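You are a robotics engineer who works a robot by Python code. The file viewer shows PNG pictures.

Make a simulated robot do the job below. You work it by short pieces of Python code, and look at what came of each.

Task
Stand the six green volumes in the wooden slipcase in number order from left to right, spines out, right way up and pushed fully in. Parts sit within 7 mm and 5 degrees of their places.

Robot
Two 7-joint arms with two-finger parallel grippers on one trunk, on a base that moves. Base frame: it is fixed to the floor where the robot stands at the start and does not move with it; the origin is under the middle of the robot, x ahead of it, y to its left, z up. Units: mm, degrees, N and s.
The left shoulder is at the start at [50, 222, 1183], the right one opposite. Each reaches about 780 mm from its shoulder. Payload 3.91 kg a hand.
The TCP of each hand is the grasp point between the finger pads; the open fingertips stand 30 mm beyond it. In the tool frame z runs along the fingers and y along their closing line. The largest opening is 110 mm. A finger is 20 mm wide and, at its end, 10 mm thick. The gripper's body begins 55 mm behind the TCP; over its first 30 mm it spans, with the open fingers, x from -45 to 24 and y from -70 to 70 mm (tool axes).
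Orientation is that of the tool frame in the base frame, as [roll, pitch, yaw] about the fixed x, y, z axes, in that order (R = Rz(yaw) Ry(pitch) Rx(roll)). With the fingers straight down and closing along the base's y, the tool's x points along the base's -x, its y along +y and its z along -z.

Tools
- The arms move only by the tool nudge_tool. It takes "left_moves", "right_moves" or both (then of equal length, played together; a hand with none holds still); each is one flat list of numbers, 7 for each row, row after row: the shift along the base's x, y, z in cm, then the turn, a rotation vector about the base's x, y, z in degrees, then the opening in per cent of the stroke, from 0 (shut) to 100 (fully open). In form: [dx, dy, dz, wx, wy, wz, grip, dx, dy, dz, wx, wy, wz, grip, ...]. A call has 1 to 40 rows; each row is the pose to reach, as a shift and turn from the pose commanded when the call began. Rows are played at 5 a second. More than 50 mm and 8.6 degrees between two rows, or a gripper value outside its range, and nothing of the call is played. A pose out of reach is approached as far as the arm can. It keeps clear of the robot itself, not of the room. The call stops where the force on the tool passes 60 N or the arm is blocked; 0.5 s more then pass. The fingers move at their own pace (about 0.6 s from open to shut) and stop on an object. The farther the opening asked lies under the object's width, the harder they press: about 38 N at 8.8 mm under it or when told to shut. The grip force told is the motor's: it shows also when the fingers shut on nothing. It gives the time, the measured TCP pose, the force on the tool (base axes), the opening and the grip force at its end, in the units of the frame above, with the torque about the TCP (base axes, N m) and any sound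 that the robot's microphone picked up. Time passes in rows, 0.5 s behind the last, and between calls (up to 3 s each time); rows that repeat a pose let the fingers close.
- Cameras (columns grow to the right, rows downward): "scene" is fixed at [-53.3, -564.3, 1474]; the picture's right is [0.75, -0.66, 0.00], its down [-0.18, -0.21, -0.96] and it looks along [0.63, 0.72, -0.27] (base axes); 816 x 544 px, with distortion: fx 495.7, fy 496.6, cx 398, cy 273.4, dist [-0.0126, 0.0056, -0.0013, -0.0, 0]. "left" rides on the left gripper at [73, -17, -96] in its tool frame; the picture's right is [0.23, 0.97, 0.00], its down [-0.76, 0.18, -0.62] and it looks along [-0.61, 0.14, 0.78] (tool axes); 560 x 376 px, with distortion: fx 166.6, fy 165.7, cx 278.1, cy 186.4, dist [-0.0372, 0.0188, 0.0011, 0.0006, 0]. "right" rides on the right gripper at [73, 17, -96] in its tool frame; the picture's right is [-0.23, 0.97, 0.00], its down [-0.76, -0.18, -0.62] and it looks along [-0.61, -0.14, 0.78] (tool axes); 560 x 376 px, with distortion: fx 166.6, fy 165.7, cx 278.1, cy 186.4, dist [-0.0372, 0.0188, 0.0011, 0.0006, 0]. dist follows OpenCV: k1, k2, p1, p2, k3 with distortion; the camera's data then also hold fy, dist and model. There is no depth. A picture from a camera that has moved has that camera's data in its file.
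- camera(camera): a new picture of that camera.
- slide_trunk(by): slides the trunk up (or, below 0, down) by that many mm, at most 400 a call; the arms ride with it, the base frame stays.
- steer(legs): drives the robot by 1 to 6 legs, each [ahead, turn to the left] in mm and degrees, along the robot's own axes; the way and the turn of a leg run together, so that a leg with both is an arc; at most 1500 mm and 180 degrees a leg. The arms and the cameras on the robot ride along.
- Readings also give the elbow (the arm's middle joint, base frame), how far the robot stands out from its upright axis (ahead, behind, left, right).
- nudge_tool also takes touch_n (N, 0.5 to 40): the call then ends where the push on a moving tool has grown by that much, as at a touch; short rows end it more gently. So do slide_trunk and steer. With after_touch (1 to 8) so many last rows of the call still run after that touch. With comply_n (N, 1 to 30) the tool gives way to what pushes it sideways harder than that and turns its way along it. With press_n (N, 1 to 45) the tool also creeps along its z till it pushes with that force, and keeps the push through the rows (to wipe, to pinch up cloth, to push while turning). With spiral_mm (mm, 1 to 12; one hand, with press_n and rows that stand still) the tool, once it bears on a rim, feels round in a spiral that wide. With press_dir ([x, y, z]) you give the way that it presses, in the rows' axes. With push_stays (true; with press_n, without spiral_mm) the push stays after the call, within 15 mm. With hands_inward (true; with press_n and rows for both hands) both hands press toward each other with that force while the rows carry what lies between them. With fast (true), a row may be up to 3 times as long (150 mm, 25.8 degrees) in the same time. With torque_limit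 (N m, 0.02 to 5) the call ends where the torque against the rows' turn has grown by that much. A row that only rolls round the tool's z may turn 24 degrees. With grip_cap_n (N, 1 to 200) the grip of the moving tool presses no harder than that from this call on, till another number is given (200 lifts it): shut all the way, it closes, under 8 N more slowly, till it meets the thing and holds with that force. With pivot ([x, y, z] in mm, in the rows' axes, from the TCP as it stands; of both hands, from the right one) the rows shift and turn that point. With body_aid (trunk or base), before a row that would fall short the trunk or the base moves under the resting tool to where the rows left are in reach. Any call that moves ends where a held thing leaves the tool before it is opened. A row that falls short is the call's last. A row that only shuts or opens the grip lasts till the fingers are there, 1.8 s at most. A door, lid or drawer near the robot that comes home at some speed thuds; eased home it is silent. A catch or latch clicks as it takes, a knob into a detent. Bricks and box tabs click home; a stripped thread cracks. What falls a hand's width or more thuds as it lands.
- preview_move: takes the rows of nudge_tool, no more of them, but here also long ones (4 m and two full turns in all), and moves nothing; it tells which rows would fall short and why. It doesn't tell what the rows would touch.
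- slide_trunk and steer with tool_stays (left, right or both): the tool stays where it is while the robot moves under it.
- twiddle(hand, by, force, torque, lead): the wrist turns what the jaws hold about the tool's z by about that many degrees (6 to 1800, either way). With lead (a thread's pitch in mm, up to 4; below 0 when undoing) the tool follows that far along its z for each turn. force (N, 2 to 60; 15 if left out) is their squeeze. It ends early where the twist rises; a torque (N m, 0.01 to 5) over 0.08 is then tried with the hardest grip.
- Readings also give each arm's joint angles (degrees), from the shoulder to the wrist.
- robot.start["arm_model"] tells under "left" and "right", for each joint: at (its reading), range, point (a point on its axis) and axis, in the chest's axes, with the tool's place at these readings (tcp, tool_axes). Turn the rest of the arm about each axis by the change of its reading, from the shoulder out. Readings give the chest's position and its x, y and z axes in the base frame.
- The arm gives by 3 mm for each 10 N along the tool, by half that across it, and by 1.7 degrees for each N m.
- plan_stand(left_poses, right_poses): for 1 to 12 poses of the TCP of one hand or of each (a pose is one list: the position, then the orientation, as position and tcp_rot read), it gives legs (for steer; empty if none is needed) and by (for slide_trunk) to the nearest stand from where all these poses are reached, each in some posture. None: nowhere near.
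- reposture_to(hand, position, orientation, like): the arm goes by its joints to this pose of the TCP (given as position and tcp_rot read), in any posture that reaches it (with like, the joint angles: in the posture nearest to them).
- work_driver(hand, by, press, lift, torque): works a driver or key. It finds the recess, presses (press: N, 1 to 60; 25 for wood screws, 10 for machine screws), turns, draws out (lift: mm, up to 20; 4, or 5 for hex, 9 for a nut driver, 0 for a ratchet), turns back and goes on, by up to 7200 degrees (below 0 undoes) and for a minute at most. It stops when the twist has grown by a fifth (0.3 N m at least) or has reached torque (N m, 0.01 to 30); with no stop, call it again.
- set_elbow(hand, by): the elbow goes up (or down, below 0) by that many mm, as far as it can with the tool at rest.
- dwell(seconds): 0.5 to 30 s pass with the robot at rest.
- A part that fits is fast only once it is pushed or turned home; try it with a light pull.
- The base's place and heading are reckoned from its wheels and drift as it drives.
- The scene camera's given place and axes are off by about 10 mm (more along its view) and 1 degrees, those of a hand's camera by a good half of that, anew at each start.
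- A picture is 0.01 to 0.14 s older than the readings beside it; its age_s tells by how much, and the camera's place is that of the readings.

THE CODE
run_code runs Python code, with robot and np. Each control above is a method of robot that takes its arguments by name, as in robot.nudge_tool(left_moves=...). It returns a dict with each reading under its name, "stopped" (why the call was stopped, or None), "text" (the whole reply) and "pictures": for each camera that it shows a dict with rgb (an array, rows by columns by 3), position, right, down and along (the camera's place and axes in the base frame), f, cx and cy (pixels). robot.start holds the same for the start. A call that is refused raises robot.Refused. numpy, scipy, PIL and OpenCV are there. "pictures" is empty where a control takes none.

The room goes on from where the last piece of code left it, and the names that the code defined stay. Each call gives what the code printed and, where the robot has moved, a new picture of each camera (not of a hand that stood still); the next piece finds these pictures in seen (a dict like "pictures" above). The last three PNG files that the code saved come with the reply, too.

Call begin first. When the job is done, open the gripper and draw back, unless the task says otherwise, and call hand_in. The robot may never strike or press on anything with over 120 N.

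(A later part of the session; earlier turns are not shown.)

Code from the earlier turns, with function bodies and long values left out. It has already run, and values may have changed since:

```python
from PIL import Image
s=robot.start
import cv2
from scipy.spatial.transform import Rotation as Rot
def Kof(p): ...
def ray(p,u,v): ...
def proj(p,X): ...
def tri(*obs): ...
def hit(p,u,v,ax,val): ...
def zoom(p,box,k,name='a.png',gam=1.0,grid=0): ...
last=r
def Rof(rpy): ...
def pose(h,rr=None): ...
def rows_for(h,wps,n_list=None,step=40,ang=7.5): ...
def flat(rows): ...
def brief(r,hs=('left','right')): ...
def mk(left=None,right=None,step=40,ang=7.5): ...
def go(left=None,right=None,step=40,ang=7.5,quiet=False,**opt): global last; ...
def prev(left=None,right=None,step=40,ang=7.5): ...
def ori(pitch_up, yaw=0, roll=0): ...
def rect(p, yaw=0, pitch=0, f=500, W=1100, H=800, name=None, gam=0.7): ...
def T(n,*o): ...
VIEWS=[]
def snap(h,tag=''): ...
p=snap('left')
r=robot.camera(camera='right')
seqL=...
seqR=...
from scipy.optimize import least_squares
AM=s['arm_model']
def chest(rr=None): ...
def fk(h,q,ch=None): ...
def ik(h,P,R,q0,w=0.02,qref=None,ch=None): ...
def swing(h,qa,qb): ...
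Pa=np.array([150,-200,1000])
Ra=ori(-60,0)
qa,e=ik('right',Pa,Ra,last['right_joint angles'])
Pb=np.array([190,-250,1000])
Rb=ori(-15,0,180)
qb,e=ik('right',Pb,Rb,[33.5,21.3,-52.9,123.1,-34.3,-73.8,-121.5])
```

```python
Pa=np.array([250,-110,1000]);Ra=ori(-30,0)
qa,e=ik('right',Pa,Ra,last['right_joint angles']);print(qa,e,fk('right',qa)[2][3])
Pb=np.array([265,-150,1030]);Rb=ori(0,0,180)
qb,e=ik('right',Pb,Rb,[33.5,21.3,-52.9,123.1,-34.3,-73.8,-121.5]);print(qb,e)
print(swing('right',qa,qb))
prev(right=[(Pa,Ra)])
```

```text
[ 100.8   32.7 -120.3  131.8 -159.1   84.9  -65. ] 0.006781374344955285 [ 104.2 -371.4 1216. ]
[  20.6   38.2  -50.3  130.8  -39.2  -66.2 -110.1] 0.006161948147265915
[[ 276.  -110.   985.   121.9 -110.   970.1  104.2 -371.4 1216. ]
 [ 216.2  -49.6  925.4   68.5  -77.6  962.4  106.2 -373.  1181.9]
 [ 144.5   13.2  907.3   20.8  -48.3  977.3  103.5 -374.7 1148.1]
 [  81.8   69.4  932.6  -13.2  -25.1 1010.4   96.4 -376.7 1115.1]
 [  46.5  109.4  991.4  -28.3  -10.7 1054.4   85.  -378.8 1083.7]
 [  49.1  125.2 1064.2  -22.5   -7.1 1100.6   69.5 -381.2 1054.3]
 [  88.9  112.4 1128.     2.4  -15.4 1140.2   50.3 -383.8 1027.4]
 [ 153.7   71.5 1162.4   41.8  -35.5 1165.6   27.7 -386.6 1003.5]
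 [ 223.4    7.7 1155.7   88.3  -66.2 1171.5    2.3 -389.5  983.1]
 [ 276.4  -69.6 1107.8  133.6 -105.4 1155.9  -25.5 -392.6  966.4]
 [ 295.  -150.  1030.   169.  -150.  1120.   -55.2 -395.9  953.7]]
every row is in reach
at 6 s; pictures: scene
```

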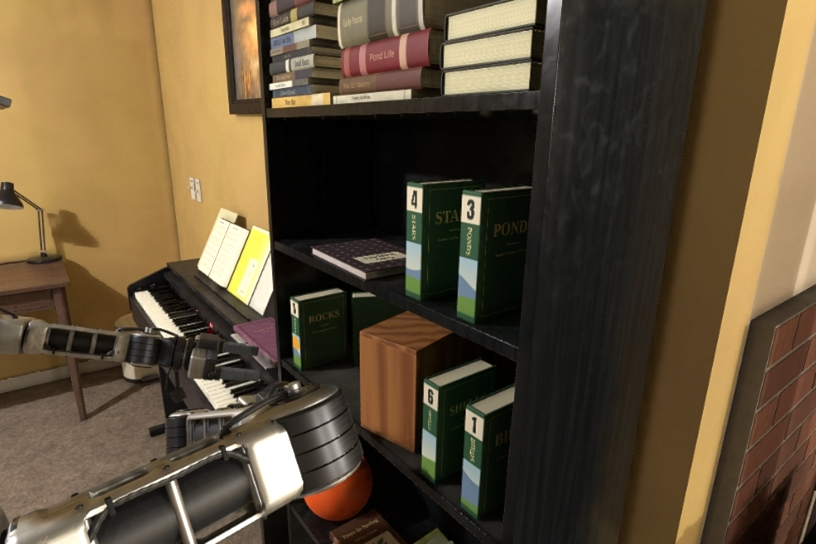

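```python
Pa=np.array([220,20,980]);Ra=ori(-25,60)
qa,e=ik('right',Pa,Ra,last['right_joint angles']);print(qa,e,fk('right',qa)[2][3])
Pb=np.array([230,10,1020]);Rb=ori(-5,50,180)
qb,e=ik('right',Pb,Rb,[60,30,-80,110,-34.3,-20,-100]);print(qb,e)
print(swing('right',qa,qb))
prev(right=[(Pa,Ra)])
```

```text
[  77.5   41.  -100.9  121.1 -162.    25.4 -119.1] 0.034250627666333223 [  77.9 -405.5 1122. ]
[ 56.7  43.5 -84.6 124.4 -21.8 -29.9 -96.4] 0.005779862290665728
[[ 233.6   43.6  967.3  157.5  -88.3  939.    77.9 -405.5 1122. ]
 [ 202.8   56.9  964.2  119.5  -71.7  941.5   75.2 -406.4 1114.3]
 [ 176.8   69.2  972.8   86.3  -55.4  956.5   72.3 -407.3 1106.8]
 [ 159.    79.1  990.1   61.6  -40.9  982.    69.  -408.2 1099.4]
 [ 151.7   85.3 1012.    48.   -29.7 1014.2   65.6 -409.2 1092.2]
 [ 155.3   86.8 1033.8   47.   -22.8 1048.9   61.9 -410.1 1085.1]
 [ 168.6   83.4 1051.    58.2  -20.9 1081.4   57.9 -411.1 1078.2]
 [ 188.8   75.3 1059.7   80.   -24.  1107.3   53.7 -412.  1071.5]
 [ 212.    63.4 1057.3  109.2  -31.8 1123.3   49.3 -413.  1064.9]
 [ 233.6   48.8 1042.9  141.8  -43.3 1127.1   44.7 -413.9 1058.6]
 [ 249.2   32.9 1017.4  173.6  -57.3 1118.    39.9 -414.9 1052.4]]
right hand would fall short: row 4, 5, 6, 7, 8, 9 (row 4: joint 3, 5 at its end (1 is at the shoulder); short by 10.0 mm and 6.0 degrees; another posture of the arm reaches the last pose; with body_aid the robot looks for a place from which the rows are in reach)
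at 6 s; pictures: scene
```

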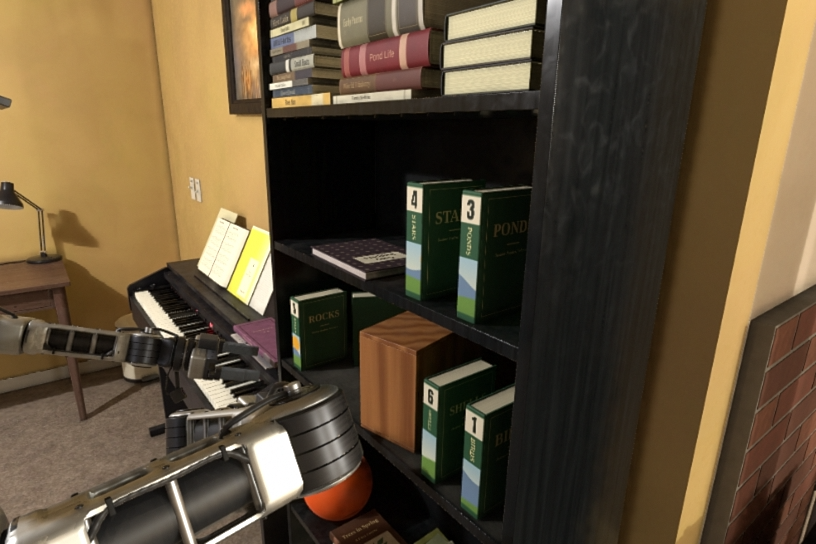

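```python
Pa=np.array([210,10,980]);Ra=ori(-40,60)
wp=[([260,10,1000],ori(-40,15)),(Pa,Ra)]
rr=robot.preview_move(**mk(right=wp));print(rr['text'])
if 'every row' in rr['text']:
    go(right=wp)
    qa=np.array(last['right_joint angles'])
    Pb=np.array([220,10,1000]);Rb=ori(-10,55,180)
    qb,e=ik('right',Pb,Rb,[60,30,-80,110,-34.3,-20,-100]);print(qb,e)
    print(swing('right',qa,qb))
```

```text
every row is in reach
t 8.9 stopped: None
  right [209.5, 10.9, 980.5] [-179.7, 49.9, -120.0] F [-0.5, -0.3, 0.0] T [0.03, 0.01, 0.02] open 109.9 0.0 
    q [103.9, 33.1, -120.7, 122.7, -142.6, 26.7, -115.0] elb [101.3, -375.9, 1227.1]
  > right joints allow a turn about the tool's z of: [360.0, -80.0]
[ 62.7  45.2 -91.1 124.1 -16.4 -25.3 -97.5] 0.00856674399087085
[[ 221.4   30.6  960.2  143.9 -102.9  972.6  101.7 -372.8 1226.7]
 [ 187.6   45.7  953.9  105.9  -84.7  971.3  101.8 -377.8 1208.7]
 [ 159.4   61.4  959.3   73.8  -65.6  982.2  100.5 -382.8 1191. ]
 [ 140.4   75.6  973.8   50.9  -47.4 1003.    97.8 -387.8 1173.7]
 [ 132.5   86.3  993.3   39.8  -32.  1030.2   93.8 -392.7 1156.9]
 [ 136.2   92.1 1013.2   41.3  -21.1 1059.5   88.6 -397.6 1140.7]
 [ 150.1   91.9 1029.    54.9  -15.8 1086.6   82.2 -402.5 1125.1]
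 [ 171.3   85.3 1036.8   78.6  -16.7 1107.3   74.7 -407.3 1110.4]
 [ 195.9   72.8 1034.2  109.2  -24.  1118.4   66.2 -412.1 1096.4]
 [ 219.2   55.3 1019.9  142.7  -37.  1117.9   56.8 -416.9 1083.5]
 [ 236.9   34.2  994.8  174.7  -54.6 1105.3   46.5 -421.5 1071.5]]
at 9 s; pictures: scene, right
```

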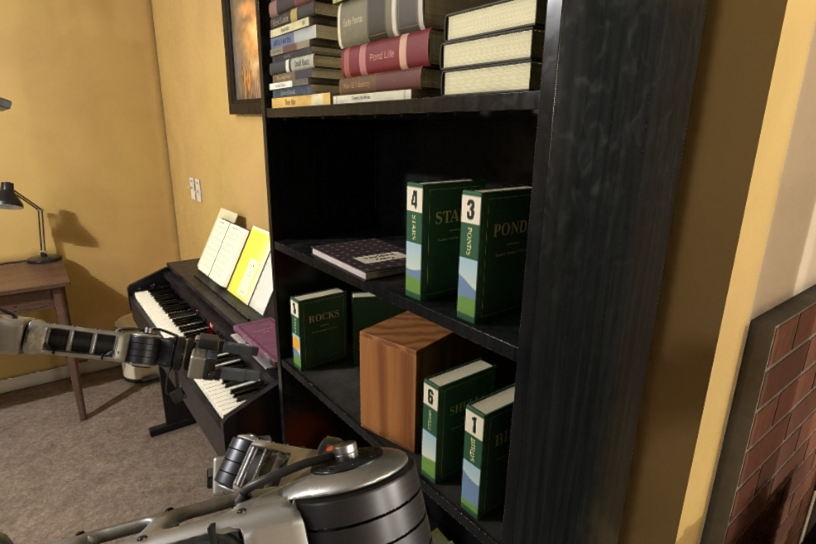

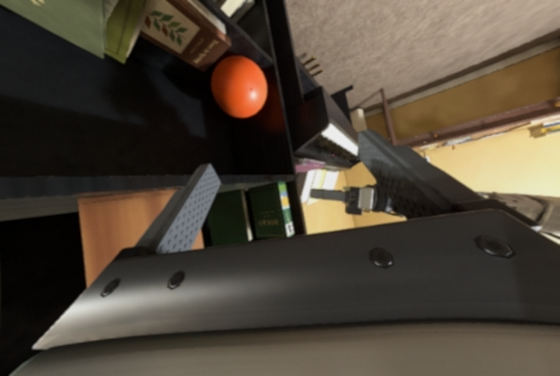

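```python
def repost(h,P,R,q):
    global last
    r=robot.reposture_to(hand=h,position=[float(x) for x in P],orientation=[float(x) for x in R.as_euler('xyz',degrees=True)],like=[float(x) for x in q]);last=r;brief(r,[h]);return r
repost('right',Pb,Rb,qb)
r=go(right=[([280,-60,1080],ori(0,10,180))])
```

```text
t 12.3 stopped: None
  right [220.2, 9.9, 999.0] [-180.0, -80.1, 55.1] F [-0.6, 0.4, -0.1] T [0.0, 0.01, 0.02] open 109.9 0.1 
    q [62.9, 45.2, -91.6, 123.7, -17.5, -24.8, -96.5] elb [44.5, -419.3, 1072.0]
t 14.3 stopped: None
  right [280.2, -58.0, 1079.1] [-83.5, -89.9, -86.7] F [-0.1, -0.3, -0.2] T [0.0, -0.02, 0.03] open 109.9 0.0 
    q [58.9, 34.3, -80.4, 127.4, -24.0, -79.1, -98.3] elb [69.5, -374.8, 1047.8]
  > right joints allow a turn about the tool's z of: [190.0, -140.0]
at 14 s; pictures: scene, right
```

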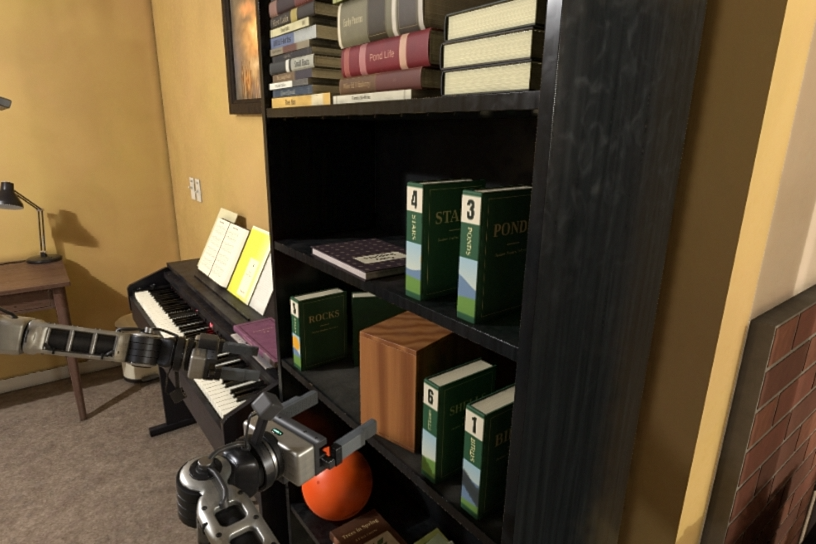

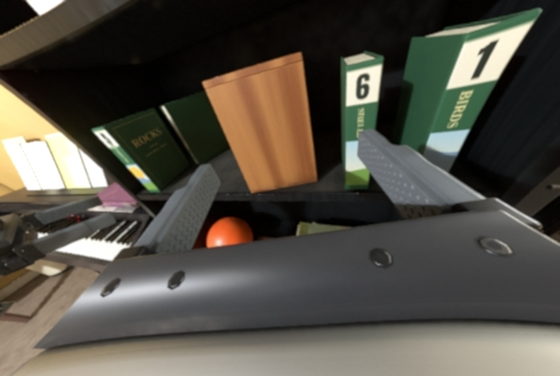

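```python
snap('right')
seqR=[([300,-150,1050],ori(10,15,180)),([300,-100,1050],ori(0,0,215)),([300,-60,1050],ori(-5,0,260)),([300,-60,1050],ori(-15,0,310)),([300,-60,1050],ori(0,0,240)),([300,-60,1050],ori(0,0,180)),([300,-60,1050],ori(5,10,135)),([300,-60,1050],ori(0,10,90)),([300,-20,1010],ori(15,0,180)),([300,50,1060],ori(10,0,180))]
prev(right=seqR[:5])
for w in seqR:
    r=go(right=[w],quiet=True);p=snap('right');print(r['stopped'],p['tcp'],r['right_joint angles'])
go(right=[([280,-130,1060],ori(5,10,180))]);snap('right')
for w in seqL:
    r=go(left=[w],quiet=True);p=snap('left');print(r['stopped'],p['tcp'],r['left_joint angles'])
```

```text
every row is in reach
None [ 298.7 -151.1 1050.5] [50.8, 55.2, -79.8, 123.2, -47.6, -54.5, -74.7]
None [ 300.8  -99.3 1052.2] [46.8, 34.0, -70.9, 122.8, -31.5, -79.4, -67.1]
None [ 299.8  -61.6 1047.2] [37.3, 21.2, -59.9, 119.9, -31.7, -78.6, -36.4]
None [ 300.3  -58.4 1052.4] [28.0, 8.1, -43.6, 121.0, -25.8, -80.7, -8.1]
None [ 300.3  -61.6 1050.3] [41.5, 24.2, -66.4, 118.8, -35.7, -78.9, -49.0]
None [ 300.2  -59.8 1049.6] [55.9, 28.0, -81.7, 118.8, -29.8, -86.3, -96.5]
None [ 300.2  -60.  1050. ] [68.7, 34.5, -98.0, 119.8, -32.5, -79.0, -126.0]
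None [ 299.9  -60.5 1049.7] [84.8, 31.9, -111.7, 121.9, -19.0, -83.6, -161.9]
None [ 300.6  -19.3 1009.7] [54.7, 18.8, -94.3, 102.1, -51.7, -88.6, -81.7]
None [ 299.    52.9 1060.4] [59.0, 5.8, -88.7, 99.3, -40.8, -91.7, -93.6]
t 34.9 stopped: None
  right [281.0, -132.7, 1058.7] [-0.5, -85.0, -169.5] F [-0.3, -0.5, -0.1] T [0.02, 0.02, 0.04] open 109.9 0.1 
    q [59.1, 51.3, -87.5, 129.5, -35.8, -69.0, -83.3] elb [20.4, -442.6, 1076.2]
  > right joints allow a turn about the tool's z of: [320.0, -120.0]
None [ 330.   329.5 1062.6] [111.8, 82.7, -126.3, 109.2, 23.3, -0.8, 64.7]
None [ 314.   251.1 1057.6] [85.5, 77.6, -99.7, 123.6, 2.8, -27.1, 84.7]
None [ 308.5  250.6 1120.6] [96.4, 74.0, -91.8, 127.6, 39.7, -50.7, 93.6]
None [ 310.2  258.5 1119.5] [74.9, 77.6, -79.0, 129.8, 9.3, -43.0, 170.4]
None [ 309.2  262.2 1098.6] [8.1, 42.4, -5.1, 128.4, 11.9, -38.6, 173.6]
None [ 308.9  257.9 1080.8] [5.0, 10.3, 10.2, 125.6, 33.3, -38.5, 164.3]
at 45 s; pictures: scene, right, left
```

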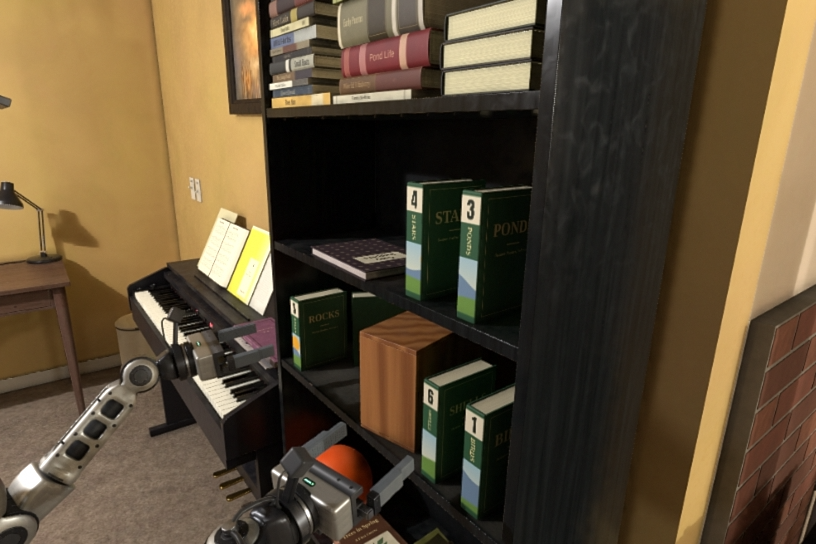

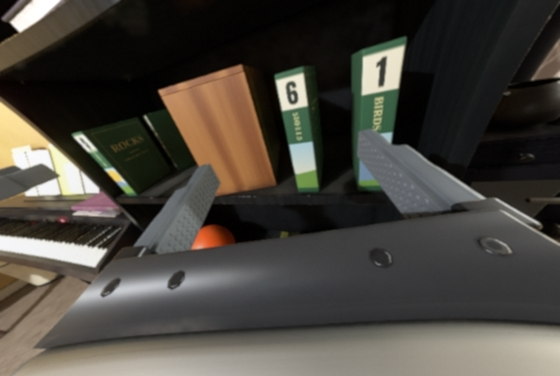

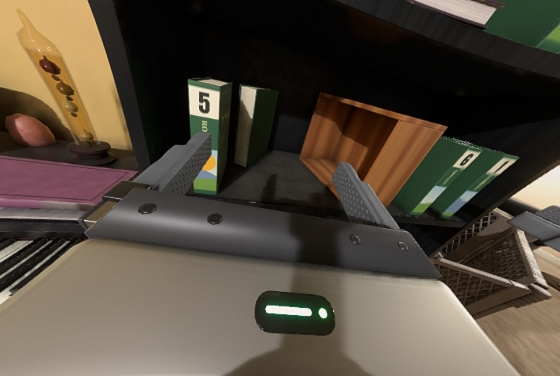

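```python
seqL2=[([310,240,1060],ori(-5,-10,-120)),([310,240,1060],ori(-10,-10,-50)),([310,240,1060],ori(-15,-10,20)),([310,230,1060],ori(-5,-10,90)),([310,220,1060],ori(0,-10,135)),([310,220,1060],ori(5,-10,180)),([310,130,1040],ori(10,-10,180)),([340,330,1050],ori(5,-20,180))]
for w in seqL2:
    r=go(left=[w],quiet=True);p=snap('left');print(r['stopped'],p['tcp'],r['left_joint angles'],r['left_elbow'])
print(len(VIEWS))
```

```text
None [ 311.2  240.9 1060.6] [6.1, 23.0, 0.0, 127.0, 19.0, -44.5, 128.8] [-98.5, 337.7, 907.3]
None [ 311.2  237.7 1059.7] [14.2, 49.6, -18.4, 128.1, 8.2, -46.3, 95.1] [-83.6, 443.5, 992.6]
None [ 309.4  242.5 1060.1] [34.0, 66.6, -41.8, 128.4, 10.2, -47.3, 44.0] [-63.9, 487.7, 1077.1]
None [ 310.9  230.8 1058.2] [41.0, 67.3, -57.9, 127.6, -16.6, -45.9, -3.1] [-52.4, 488.9, 1086.2]
None [ 310.   218.2 1061.7] [49.0, 67.0, -69.7, 127.3, -27.3, -48.9, -38.6] [-38.0, 485.8, 1093.5]
None [ 310.4  219.3 1058.8] [52.2, 66.8, -76.9, 125.1, -39.2, -51.0, -73.3] [-38.5, 487.3, 1096.7]
None [ 309.1  130.7 1040.4] [50.9, 48.3, -80.8, 120.4, -45.6, -63.2, -79.6] [18.3, 429.6, 1044.8]
None [ 336.6  330.  1054.4] [51.4, 79.4, -74.0, 107.0, -82.2, -25.9, -20.2] [-86.4, 510.9, 1136.4]
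28
at 62 s; pictures: scene, left
```

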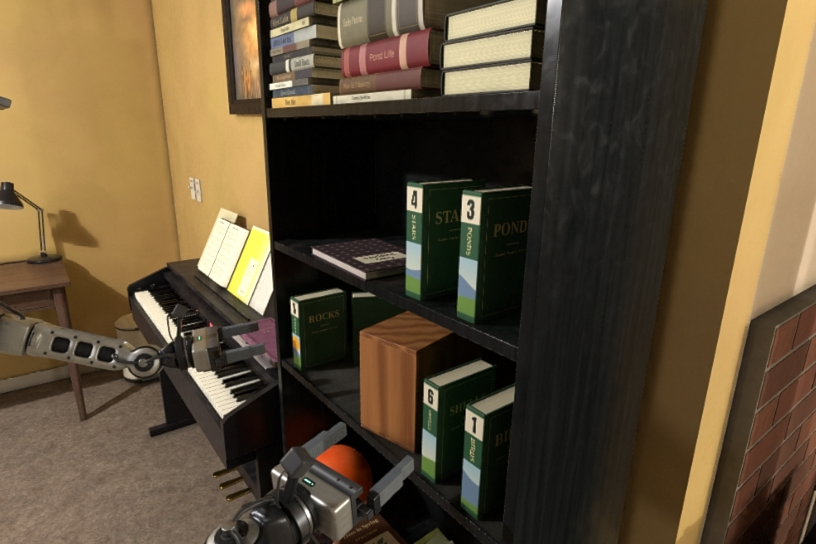

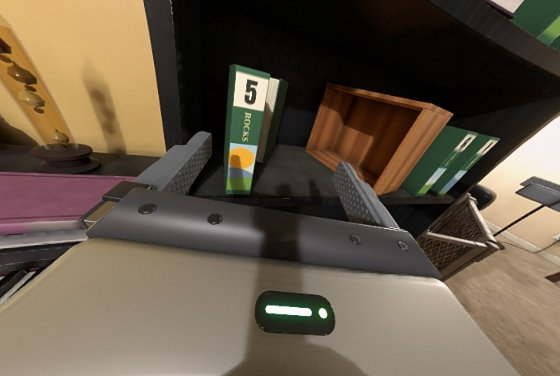

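```python
import pickle
pickle.dump(VIEWS,open('views.pkl','wb'))
MASK={}
m=np.full((376,560),255,np.uint8)
cv2.fillPoly(m,[np.array([(0,376),(0,345),(30,340),(105,255),(135,240),(200,158),(222,162),(224,190),(205,235),(395,213),(352,160),(355,125),(380,125),(470,190),(510,195),(560,225),(560,376)])],0);MASK['right']=m
m=np.full((376,560),255,np.uint8)
cv2.fillPoly(m,[np.array([(0,376),(0,285),(75,235),(78,210),(108,180),(135,175),(170,140),(205,125),(216,135),(214,165),(196,192),(338,213),(328,175),(335,157),(355,160),(400,220),(420,230),(450,275),(520,376)])],0);MASK['left']=m
sift=cv2.SIFT_create(contrastThreshold=0.01)
def feats(p):
    yaw=np.degrees(np.arctan2(*( (np.array([470,80,1040])-p['position'])[[1,0]]))) *0.3
    q=rect(p,yaw,-10,300,1100,800)
    pm=dict(p);pm['rgb']=MASK[p['hand']];mm=rect(pm,yaw,-10,300,1100,800)['rgb']
    mm=cv2.erode((mm>200).astype(np.uint8)*255,np.ones((9,9)))
    g=cv2.cvtColor((255*(q['rgb']/255.)**0.6).astype(np.uint8),cv2.COLOR_RGB2GRAY)
    kp,de=sift.detectAndCompute(g,mm)
    uv=np.array([k.pt for k in kp])
    D=((uv[:,0]-q['cx'])/q['f'])[:,None]*q['right']+((uv[:,1]-q['cy'])/q['f'])[:,None]*q['down']+q['along']
    D/=np.linalg.norm(D,axis=1)[:,None]
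    de=np.sqrt(de/de.sum(1,keepdims=True))
    return D,de.astype(np.float32)
F=[feats(p) for p in VIEWS];print([len(f[0]) for f in F])
bf=cv2.BFMatcher()
MT=[]
for i in range(len(VIEWS)):
    for j in range(i):
        ms=bf.knnMatch(F[i][1],F[j][1],k=2)
        b=VIEWS[i]['position']-VIEWS[j]['position']
        if np.linalg.norm(b)<15: continue
        for a,c in ms:
            if a.distance<0.72*c.distance:
                d1,d2=F[i][0][a.queryIdx],F[j][0][a.trainIdx]
                n=np.cross(b,d2);n/=np.linalg.norm(n)
                if abs(n@d1)<0.05 and d1@d2>0.6: MT.append((i,j,a.queryIdx,a.trainIdx))
print(len(MT))
```

```text
[1224, 724, 574, 782, 573, 684, 711, 797, 649, 439, 591, 711, 568, 768, 1253, 1229, 1675, 1335, 1172, 1468, 1454, 1523, 1083, 1365, 903, 1517, 1102, 1182]
7532
at 62 s; pictures: none, as the robot has not moved
```

```python
MTa=np.array(MT)
def camM(p): return np.stack([p['right'],p['down'],p['along']],1)
CM=np.array([camM(p) for p in VIEWS]);CP=np.array([p['position'] for p in VIEWS]);HI=np.array([p['hand']=='right' for p in VIEWS]).astype(int)
d1c=np.array([CM[i].T@F[i][0][a] for i,j,a,b in MT]);d2c=np.array([CM[j].T@F[j][0][b] for i,j,a,b in MT])
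NV=len(VIEWS)
def cams(x,per):
    ex=x[:12].reshape(2,6)
    dR=Rot.from_rotvec(np.radians(ex[:,3:])).as_matrix()
    M=CM@dR[HI];Pp=CP+np.einsum('nij,nj->ni',CM,ex[HI,:3])
    if per:
        pv=x[12:].reshape(NV,6);M=Rot.from_rotvec(np.radians(pv[:,3:])).as_matrix()@M;Pp=Pp+pv[:,:3]
    return M,Pp
def epi(x,per):
    M,Pp=cams(x,per)
    a=np.einsum('nij,nj->ni',M[MTa[:,0]],d1c);b=np.einsum('nij,nj->ni',M[MTa[:,1]],d2c)
    t=Pp[MTa[:,0]]-Pp[MTa[:,1]];t/=np.linalg.norm(t,axis=1)[:,None]
    n1=np.cross(t,a);n2=np.cross(t,b)
    return 166*np.einsum('ni,ni->n',n1,b)/np.sqrt((n1**2).sum(1)+(n2**2).sum(1))
def res(x,per):
    e=epi(x,per)/0.3
    e=np.sign(e)*np.sqrt(np.log1p(e*e))*0.6
    pr=[x[:12]/np.tile([5,5,5,.6,.6,.6],2)]
    if per: pr.append(x[12:]/np.tile([.5,.5,.5,.1,.1,.1],NV))
    return np.r_[e,np.concatenate(pr)]
np.set_printoptions(precision=2)
print('med0',np.median(abs(epi(np.zeros(12),0))))
o=least_squares(res,np.zeros(12),args=(0,));print(o.x.reshape(2,6),np.median(abs(epi(o.x,0))))
o2=least_squares(res,np.r_[o.x,np.zeros(NV*6)],args=(1,),max_nfev=40);print(o2.x[:12].reshape(2,6),np.median(abs(epi(o2.x,1))))
print(o2.x[12:].reshape(NV,6))
print(np.sqrt(np.diag(np.linalg.inv(o2.jac.T@o2.jac)))[:12])
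```

```text
med0 0.8323870727896576
[[ 2.    7.33 -2.02  0.39  0.03 -0.03]
 [-1.58  1.61 16.03 -0.1  -0.27  0.31]] 0.30657673330351587
[[ 1.96  7.03 -2.23  0.3   0.03 -0.03]
 [-2.08  2.14 15.82  0.   -0.13  0.16]] 0.14765057774445092
[[ 0.14 -0.7   0.25  0.   -0.06 -0.05]
 [-0.42 -0.04  0.19  0.   -0.05  0.02]
 [-0.04 -0.08  0.05  0.11  0.    0.03]
 [-0.48 -0.29 -0.2   0.09 -0.05  0.01]
 [ 0.16 -0.54  0.09 -0.05  0.05 -0.08]
 [ 0.15  0.4   0.31 -0.26 -0.15  0.02]
 [ 0.1   0.2  -0.7   0.04  0.11  0.01]
 [ 0.13  0.09  0.62  0.14 -0.01  0.02]
 [ 0.26 -0.47  0.08  0.25 -0.06 -0.04]
 [ 0.32 -0.06  0.17  0.06  0.01 -0.05]
 [ 0.56  0.1  -0.08  0.01 -0.03  0.06]
 [ 0.28  0.42 -0.33 -0.45  0.12 -0.07]
 [-0.55  0.39 -0.42  0.06  0.06  0.06]
 [-0.22  0.02  0.06  0.03  0.01  0.05]
 [ 0.51  0.34  0.19  0.12 -0.13  0.02]
 [-0.21  0.18 -0.04 -0.01  0.03 -0.07]
 [ 0.01  0.11 -0.21  0.09  0.04  0.02]
 [ 0.3   0.12 -0.25  0.05  0.03 -0.03]
 [-0.23  0.16  0.61  0.09  0.02 -0.01]
 [ 0.59 -0.54  0.38  0.23 -0.1  -0.03]
 [ 0.35  0.02  0.06  0.    0.04  0.03]
 [-0.6   0.33 -0.24 -0.14 -0.04 -0.06]
 [-0.37 -0.43 -0.14 -0.37  0.1   0.1 ]
 [ 0.02  0.06  0.08 -0.01 -0.01  0.02]
 [-0.43  0.29 -0.21  0.01  0.03 -0.02]
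 [-0.5   0.21  0.29 -0.03 -0.    0.03]
 [ 0.15 -0.03 -0.13 -0.04 -0.01  0.09]
 [ 0.03 -0.25 -0.46 -0.07  0.01 -0.06]]
[0.17 0.57 1.12 0.04 0.04 0.05 0.25 0.59 1.13 0.06 0.05 0.06]
at 62 s; pictures: none, as the robot has not moved
```

```python
EX={'left':o2.x[:6].copy(),'right':o2.x[6:12].copy()}
def fix(p,h=None,pv=None):
    h=h or p['hand'];q=dict(p);q['hand']=h
    if h not in EX or p.get('fixed'): return q
    M=camM(p);q['position']=np.array(p['position'])+M@EX[h][:3]
    M=M@Rot.from_rotvec(EX[h][3:],degrees=True).as_matrix()
    if pv is not None: M=Rot.from_rotvec(pv[3:],degrees=True).as_matrix()@M;q['position']=q['position']+pv[:3]
    q['right'],q['down'],q['along']=M.T;q['fixed']=True
    return q
W=[fix(p,pv=o2.x[12:].reshape(NV,6)[i]) for i,p in enumerate(VIEWS)]
def boxedges(c,R,sz):
    R=R.as_matrix() if isinstance(R,Rot) else R
    pts=[np.array(c)+R@(np.array([a,b,d])*np.array(sz)/2) for a in(-1,1) for b in(-1,1) for d in(-1,1)]
    return [(pts[i],pts[j]) for i in range(8) for j in range(i) if bin(i^j).count('1')==1]
def draw(p,edges,box=None,k=3,name='a.png',gam=0.7,col=(0,255,255),grid=0):
    H,W_=p['rgb'].shape[:2];x0,y0,x1,y1=box or (0,0,W_,H)
    zoom(p,(x0,y0,x1,y1),k,name,gam,grid);a=np.array(Image.open(name))
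    for e in edges:
        X=np.linspace(e[0],e[1],16);X=X[(X-p['position'])@p['along']>0.3*np.linalg.norm(X-p['position'],axis=1)]
        if len(X)<2: continue
        uv=(proj(p,X)-[x0,y0]+.5)*k-.5
        cv2.polylines(a,[np.round(uv*16).astype(np.int32)],False,e[2] if len(e)>2 else col,1,cv2.LINE_AA,4)
    Image.fromarray(a).save(name)
def fingers(P,R,op):
    return sum([boxedges(P+R.apply([0,sg*(op/2+5),0]),R,[20,10,60]) for sg in(-1,1)],[])
for i,nm in((13,'a.png'),(27,'b.png')):
    p=fix(VIEWS[i]);draw(p,fingers(p['tcp'],p['R'],109.8),(100,100,480,260),3,nm)
```

```text
at 62 s; pictures: a.png, b.png
```

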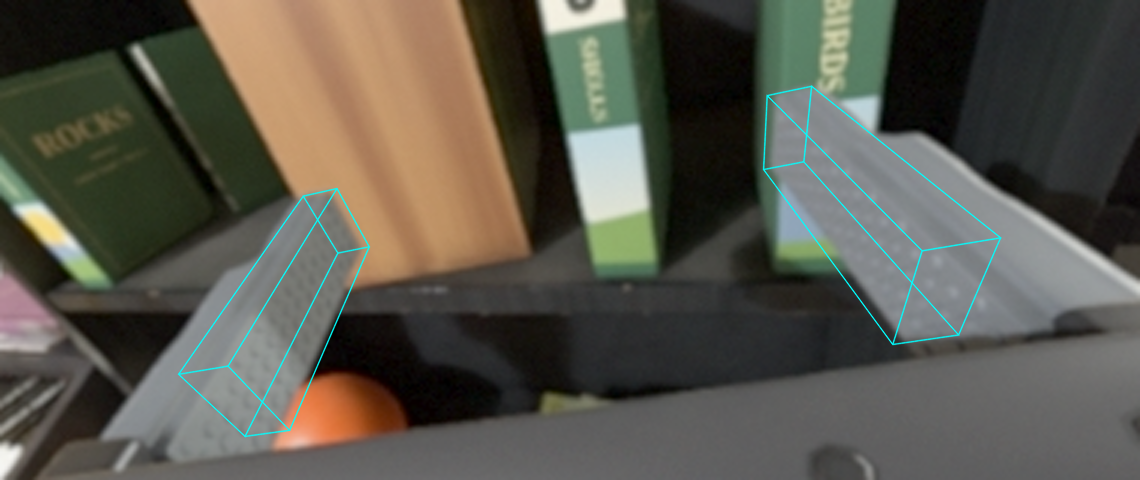

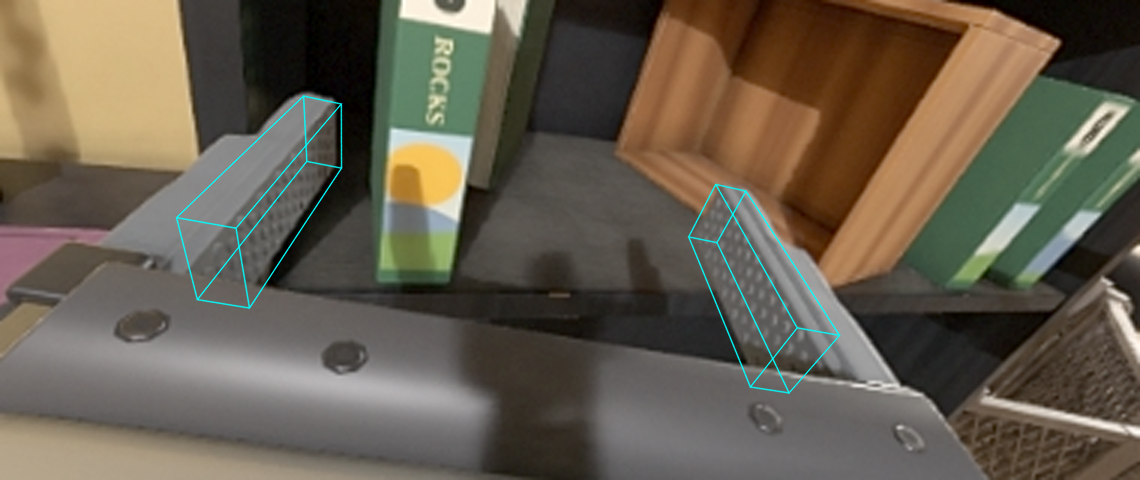

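```python
for i,p in enumerate(W): print(i,p['hand'],p['position'])
Q={}
Q[27]=rect(W[27],-30,-15,600,1300,900,'a.png')
Q[25]=rect(W[25],0,-15,600,1300,900,'b.png')
Q[12]=rect(W[12],0,-15,500,1300,900,'c.png')
```

```text
0 left [217.3  369.43 965.23]
1 right [204.25  40.43 993.38]
2 right [ 199.07  -83.83 1141.31]
3 right [ 210.75 -187.01 1097.74]
4 right [ 215.55 -144.53 1096.51]
5 right [ 214.48 -124.   1055.75]
6 right [ 204.52  -98.11 1027.02]
7 right [ 215.76 -120.69 1071.76]
8 right [ 214.53  -72.65 1111.99]
9 right [ 204.61  -40.16 1094.69]
10 right [ 203.36  -13.6  1062.81]
11 right [ 200.43  -30.45 1048.79]
12 right [ 204.41   41.8  1106.77]
13 right [ 194.3  -160.31 1114.2 ]
14 left [ 219.44  366.68 1022.71]
15 left [ 198.85  277.52 1018.8 ]
16 left [ 187.29  224.64 1115.99]
17 left [ 200.78  208.74 1151.92]
18 left [ 203.35  245.21 1161.26]
19 left [ 206.68  291.11 1141.31]
20 left [ 205.1   206.19 1115.91]
21 left [ 195.53  195.23 1044.  ]
22 left [ 197.05  273.33 1019.12]
23 left [ 220.83  315.35 1053.41]
24 left [ 219.14  294.01 1100.96]
25 left [ 205.91  253.6  1119.09]
26 left [ 201.48  165.01 1093.05]
27 left [ 240.04  380.16 1114.41]
at 62 s; pictures: a.png, b.png, c.png
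```

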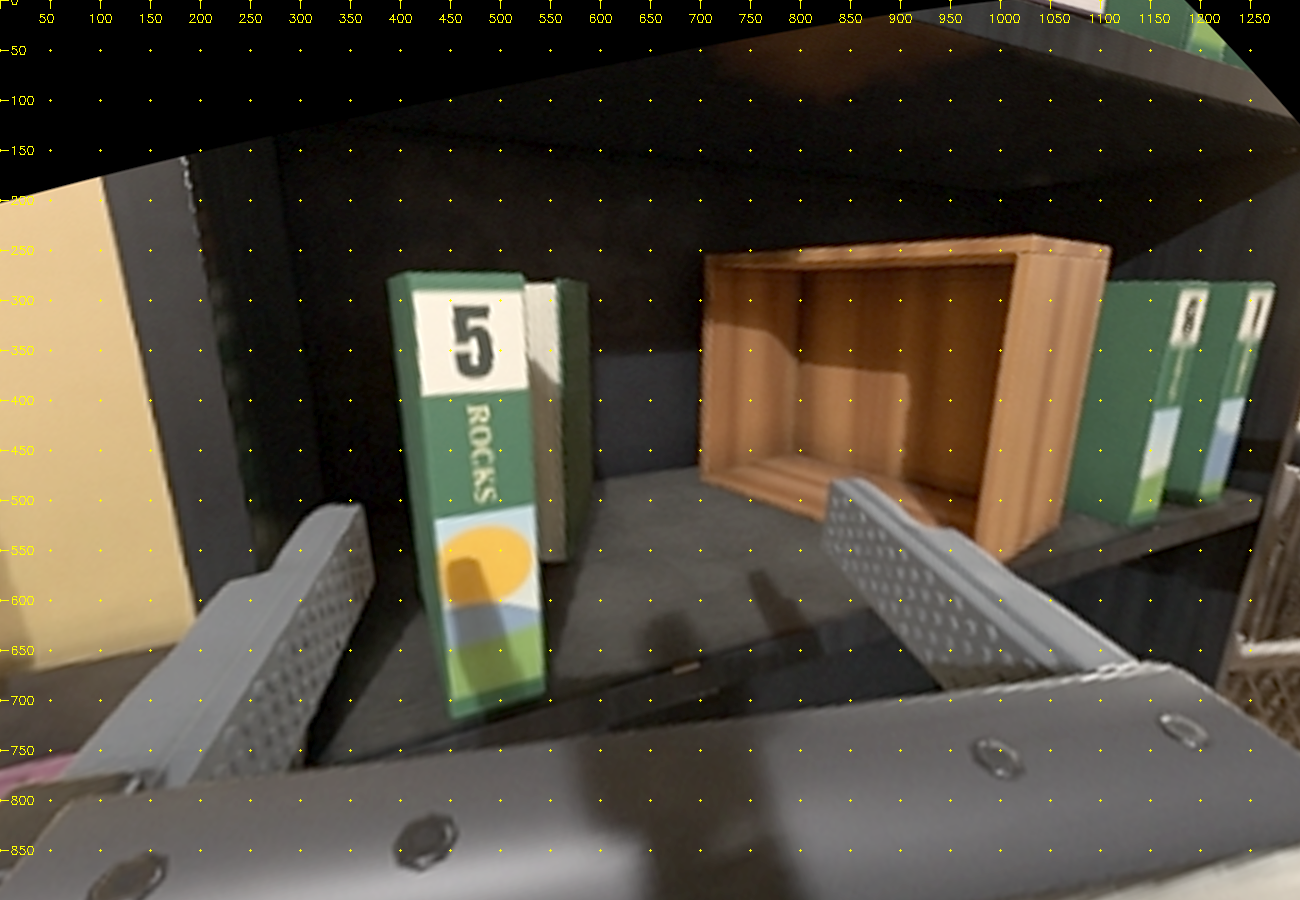

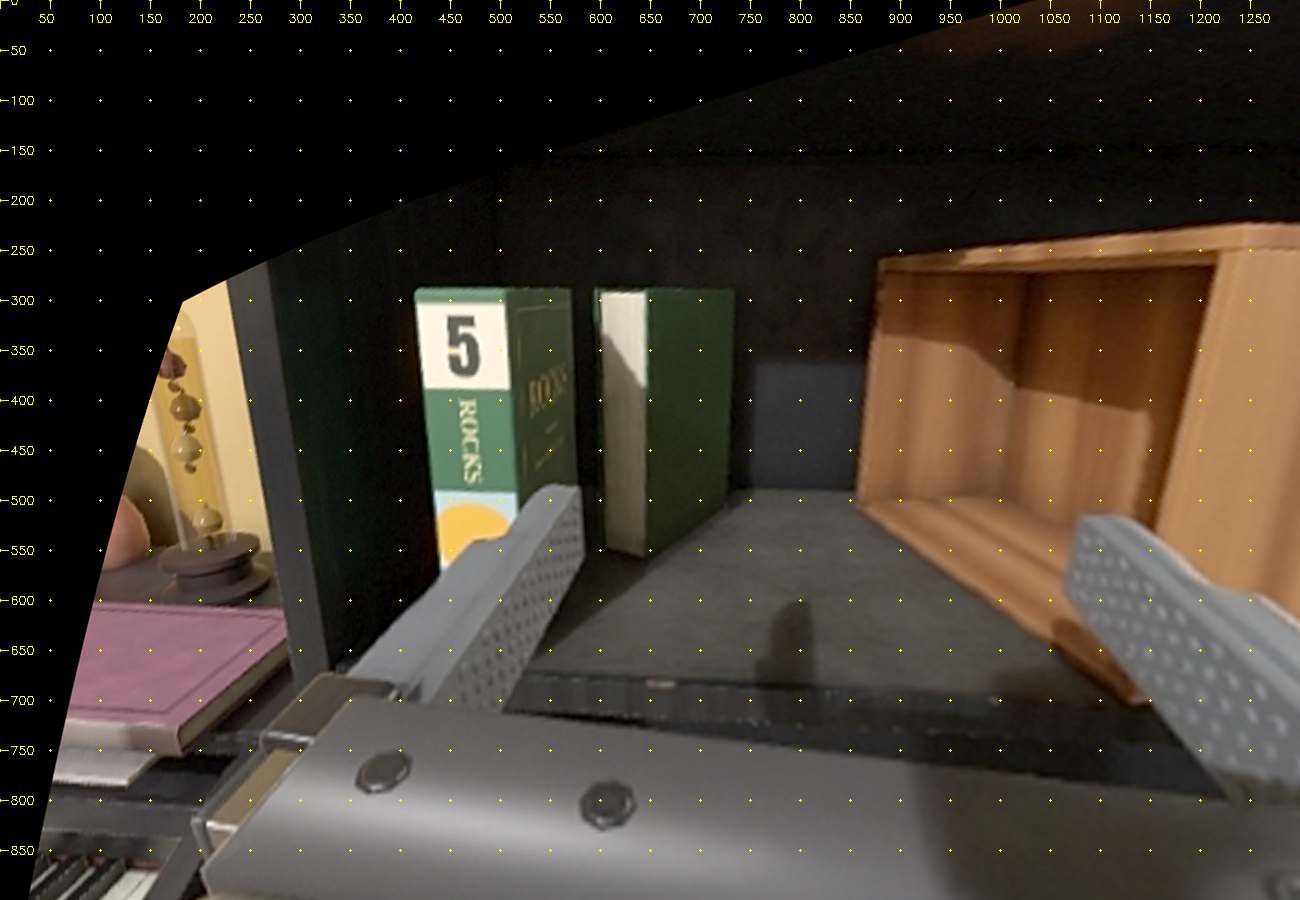

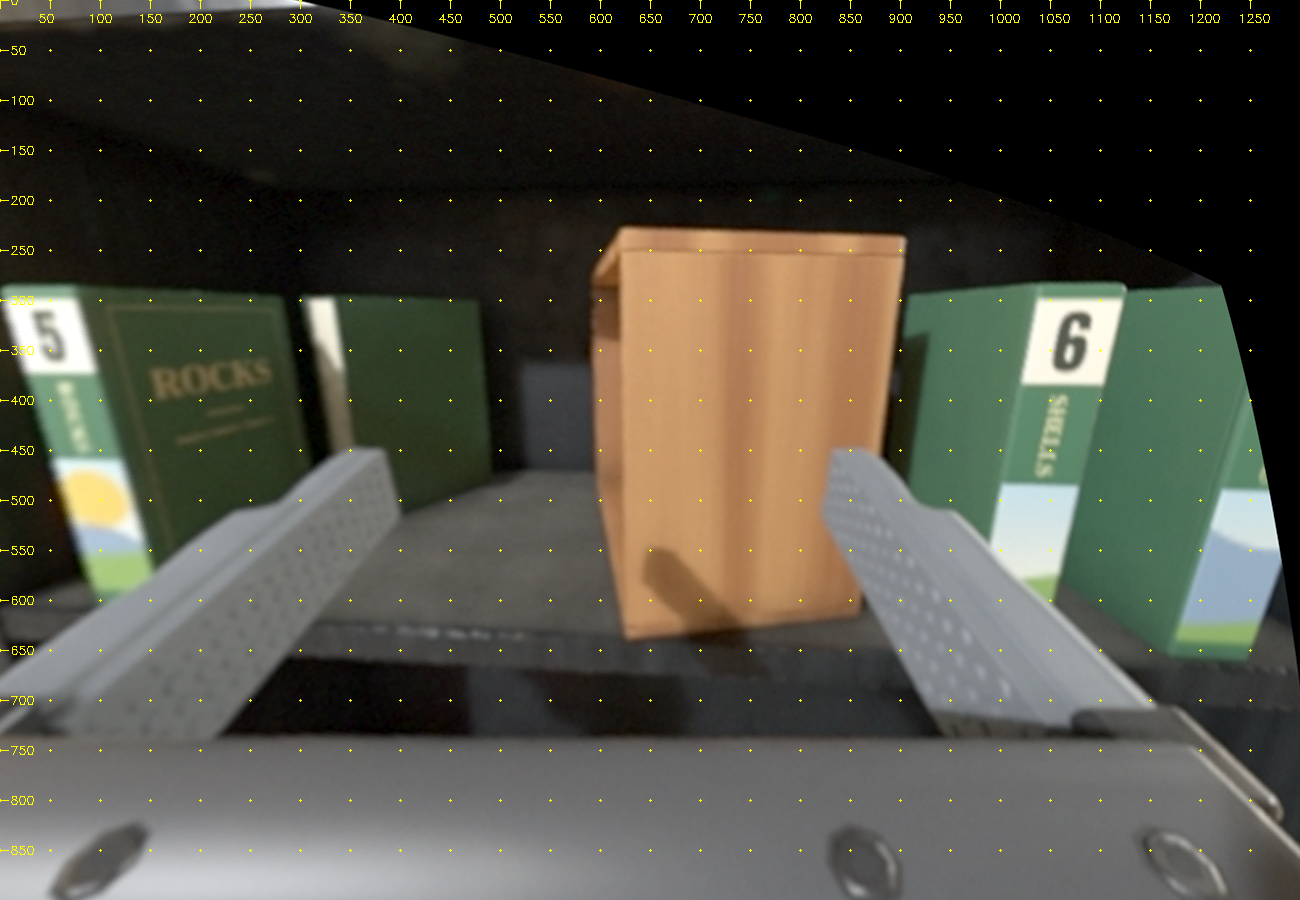

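```python
np.set_printoptions(precision=1)
A,B,C=Q[27],Q[25],Q[12]
c1=T('case near open top',(A,1036,234),(B,1245,222),(C,621,227))
c2=T('case near closed top',(A,1111,245),(C,906,236))
c3=T('case far open top',(A,706,255),(B,879,259),(C,592,273))
c4=T('case far open bot',(A,700,482),(B,858,508))
c5=T('case near open bot',(A,1000,566),(B,1139,703),(C,625,640))
c6=T('case near closed bot',(A,1060,523),(C,859,615))
print(np.linalg.norm(c1-c2),np.linalg.norm(c1-c3),np.linalg.norm(c4-c5),c1-c5,np.degrees(np.arctan2(*(c3-c1)[[1,0]])),np.degrees(np.arctan2(*(c2-c1)[[1,0]])))
T('inner near top',(A,1015,253),(B,1217,250))
T('inner back far top',(A,800,271),(B,1026,273))
T('inner back far bot',(A,792,454),(B,1000,495))
T('5 TL',(A,409,272),(B,417,288),(C,2,286))
T('5 TR',(A,523,273),(B,507,288),(C,76,285))
T('5 BR',(A,546,695),(C,163,600))
T('5 back TR',(B,571,289),(C,283,296))
T('2 fore TR',(A,558,279),(B,647,288),(C,334,295))
T('2 fore TL',(B,596,288),(C,302,295))
T('2 fore BR',(A,567,563),(B,644,558))
T('2 back TR',(A,588,283),(B,735,290),(C,478,299))
T('2 back BR',(B,728,505),(C,493,478))
T('6 TL',(A,1177,282),(C,1037,283))
T('6 TR',(A,1209,282),(C,1126,283))
T('mark on shelf edge',(A,686,666),(B,661,684))
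zs=944
for n,q,u,v in [('front',B,520,678),('front',B,1000,697),('front',C,350,627),('front',C,800,645),('front',C,1280,671),('front',A,400,730),('front',A,1260,505),('back',B,750,490),('back',B,850,491),('back',C,550,471),('back',A,650,473),('leftwall',B,330,672),('leftwall',B,440,575)]:
    print(n,hit(q,u,v,2,zs))
```

```text
case near open top [ 419.6   53.6 1141. ] [0.5, 0.7, 0.2]
case near closed top [ 439.8  -70.2 1140.9] [0.4, 0.4]
case far open top [ 651.9   91.  1140.8] [0.1, 1.0, 1.1]
case far open bot [659.7  86.4 948.6] [0.5, 0.5]
case near open bot [410.7  54.7 960.2] [3.4, 3.4, 2.1]
case near closed bot [438.1 -69.  954.3] [0.6, 0.6]
125.38346079146157 235.29388660370853 251.2655572490989 [  8.9  -1.2 180.8] 9.151775421688779 -80.72731335141638
inner near top [ 427.5   54.6 1132.4] [0.0, 0.0]
inner back far top [ 664.   -21.8 1130.5] [0.1, 0.1]
inner back far bot [671.9 -33.6 955.3] [0.7, 0.7]
5 TL [ 451.9  346.5 1119.9] [0.4, 0.7, 0.6]
5 TR [ 449.9  309.8 1120.1] [0.2, 0.5, 0.7]
5 BR [447.9 310.4 953.9] [2.2, 2.2]
5 back TR [ 572.4  300.2 1119.8] [0.6, 0.6]
2 fore TR [ 556.8  254.9 1120. ] [0.3, 0.4, 0.5]
2 fore TL [ 570.2  285.2 1120.4] [0.6, 0.6]
2 fore BR [553.  257.4 955.2] [0.5, 0.5]
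2 back TR [ 658.   191.4 1119.5] [0.7, 1.0, 1.6]
2 back BR [656.3 191.4 955.6] [2.4, 2.4]
6 TL [ 418.2 -115.4 1119.3] [0.4, 0.4]
6 TR [ 412.  -146.  1119.2] [0.2, 0.2]
mark on shelf edge [435.3 248.7 950.9] [0.3, 0.3]
front [448.6 314.2 944. ]
front [435.1  98.  944. ]
front [441.3 204.4 944. ]
front [425.9 -35.  944. ]
front [ 406.5 -257.3  944. ]
front [465.9 365.3 944. ]
front [ 391.  -282.9  944. ]
back [719.8 163.3 944. ]
back [717.1  73.9 944. ]
back [723.6 150.5 944. ]
back [716.9 104.8 944. ]
leftwall [453.2 405.1 944. ]
leftwall [553.  386.8 944. ]
at 62 s; pictures: none, as the robot has not moved
```

```python
from scipy.ndimage import map_coordinates,gaussian_filter
def Rz(a): return Rot.from_euler('z',a,degrees=True).as_matrix()
# object frames: origin at the middle of the front (spine / opening) bottom edge, +X inward, +Y left, +Z up
def obR(o): return Rot.from_euler('xyz',[o.get('roll',0),o.get('pitch',0),o['yaw']],degrees=True).as_matrix()
def obP(o): return np.array([o['x'],o['y'],o['z']])
def loc(o,v): return obP(o)+np.array(v,float)@obR(o).T
def unloc(o,X): return (np.array(X,float)-obP(o))@obR(o)
def o_boxes(o):
    if 't' in o:
        D,Wd,H,t=o['d'],o['w'],o['h'],o['t']
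        return [((0,-Wd/2,0),(D,Wd/2,t)),((0,-Wd/2,H-t),(D,Wd/2,H)),((0,-Wd/2,0),(D,-Wd/2+t,H)),((0,Wd/2-t,0),(D,Wd/2,H)),((D-t,-Wd/2,0),(D,Wd/2,H))]
    return [((0,-o['w']/2,0),(o['d'],o['w']/2,o['h']))]
def be(lo,hi):
    pts=[np.array([(lo,hi)[a][0],(lo,hi)[b][1],(lo,hi)[c][2]],float) for a in(0,1) for b in(0,1) for c in(0,1)]
    return [(pts[i],pts[j]) for i in range(8) for j in range(i) if bin(i^j).count('1')==1]
def o_edges(o):
    E=be((0,-o['w']/2,0),(o['d'],o['w']/2,o['h']))
    if 't' in o:
        t=o['t'];E+=be((0,-o['w']/2+t,t),(o['d']-t,o['w']/2-t,o['h']-t))
    return np.array(E)@obR(o).T+obP(o)
def visible(X,cam,objs,eps=0.7):
    ok=np.ones(len(X),bool)
    for o in objs:
        c=unloc(o,cam);d=unloc(o,X)-c;d=np.where(abs(d)<1e-9,1e-9,d)
        for lo,hi in o_boxes(o):
            t1=(np.array(lo)+eps-c)/d;t2=(np.array(hi)-eps-c)/d
            a=np.minimum(t1,t2).max(1);b=np.maximum(t1,t2).min(1)
            ok&=~((a<b)&(a<1)&(b>0))
    return ok
def pj(p,X):
    Cc=(X-p['position'])@camM(p);z=np.maximum(Cc[:,2],1e-3);x=Cc[:,0]/z;y=Cc[:,1]/z
    k1,k2,p1,p2,k3=p['dist'];r2=x*x+y*y;c=1+k1*r2+k2*r2*r2+k3*r2**3
    return np.stack([p['f']*(x*c+2*p1*x*y+p2*(r2+2*x*x))+p['cx'],p['fy']*(y*c+p1*(r2+2*y*y)+2*p2*x*y)+p['cy']],1)
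NS=14;TT=np.linspace(.08,.92,NS)
def o_pts(o):
    E=o_edges(o);return (E[:,None,0]+(E[:,None,1]-E[:,None,0])*TT[None,:,None]).reshape(-1,3),np.repeat(E[:,1]-E[:,0],NS,0)
def fit(o,keys,views,others=(),rng=(3,2,1.5),thr=5,verbose=True,use=None):
    o=dict(o)
    for rg in rng:
        X,Dd=o_pts(o);obs=[]
        for p in views:
            if 'fl' not in p: p['fl']=gaussian_filter(p['rgb'].astype(float),(.5,.5,0))
            H_,W_=p['rgb'].shape[:2]
            uv=pj(p,X);t=pj(p,X+Dd*.01)-uv;L=np.linalg.norm(t,axis=1);t=t/(L[:,None]+1e-9);n=np.stack([-t[:,1],t[:,0]],1)
            ok=visible(X,p['position'],[o]+list(others))&(uv[:,0]>5)&(uv[:,0]<W_-6)&(uv[:,1]>5)&(uv[:,1]<H_-6)&((X-p['position'])@p['along']>20)&(L>.08)
            if use is not None: ok&=use(unloc(o,X),o)
            idx=np.where(ok)[0]
            mk_=p.get('mask',MASK.get(p.get('hand')))
            if mk_ is not None: idx=idx[mk_[uv[idx,1].astype(int),uv[idx,0].astype(int)]>0]
            if not len(idx): continue
            ss=np.arange(-rg-.5,rg+.51,.1)
            pr=0
            for dt in(-1,0,1):
                S=uv[idx,None]+n[idx,None]*ss[None,:,None]+t[idx,None]*dt
                pr=pr+np.stack([map_coordinates(p['fl'][...,c],[S[...,1],S[...,0]],order=1) for c in range(3)],-1)/3
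            g=np.linalg.norm(pr[:,10:]-pr[:,:-10],axis=2);k=g.argmax(1);gm=g.max(1)
            good=(gm>thr)&(k>0)&(k<g.shape[1]-1)
            off=ss[5:-5][k]
            if good.any(): obs.append((p,idx[good],(uv[idx]+n[idx]*off[:,None])[good],n[idx][good],np.minimum(gm[good]/25,1)))
        def f(x):
            oo=dict(o);oo.update(zip(keys,x));X,_=o_pts(oo)
            return np.concatenate([((pj(p,X[i])-m)*n).sum(1)*w for p,i,m,n,w in obs]+[0.02*(x-x0)])
        x0=np.array([o[k] for k in keys],float)
        r_=least_squares(f,x0,loss='cauchy',f_scale=.3);o.update(zip(keys,[float(v) for v in r_.x]))
    if verbose: print({k:round(v,1) for k,v in o.items()},'n',len(r_.fun),'med',round(float(np.median(abs(r_.fun))),2))
    return o
def showo(p,objs,box=None,k=3,name='a.png',gam=.7,extra=()):
    E=[]
    for o in objs:
        for a,b in o_edges(o):
            X=np.linspace(a,b,13);v=visible((X[1:]+X[:-1])/2,p['position'],objs)
            E+=[(X[i],X[i+1]) for i in range(12) if v[i]]
    draw(p,E+list(extra),box,k,name,gam)
OB={}
OB['case']=dict(x=536,y=72.3,z=952,yaw=-80.8,d=125.4,w=235.3,h=189,t=8)
OB[5]=dict(x=451,y=328,z=952,yaw=-4.5,d=123,w=36,h=168)
OB[2]=dict(x=666,y=206,z=952,yaw=148,d=121,w=33,h=168)
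OB[6]=dict(x=415,y=-131,z=952,yaw=-4.5,d=123,w=33,h=168)
OB[1]=dict(x=408,y=-218,z=952,yaw=-4.5,d=123,w=36,h=168)
showo(W[13],list(OB.values()),(50,20,450,230),3,'a.png');showo(W[26],list(OB.values()),(100,20,540,230),3,'b.png')
```

```text
at 62 s; pictures: a.png, b.png
```

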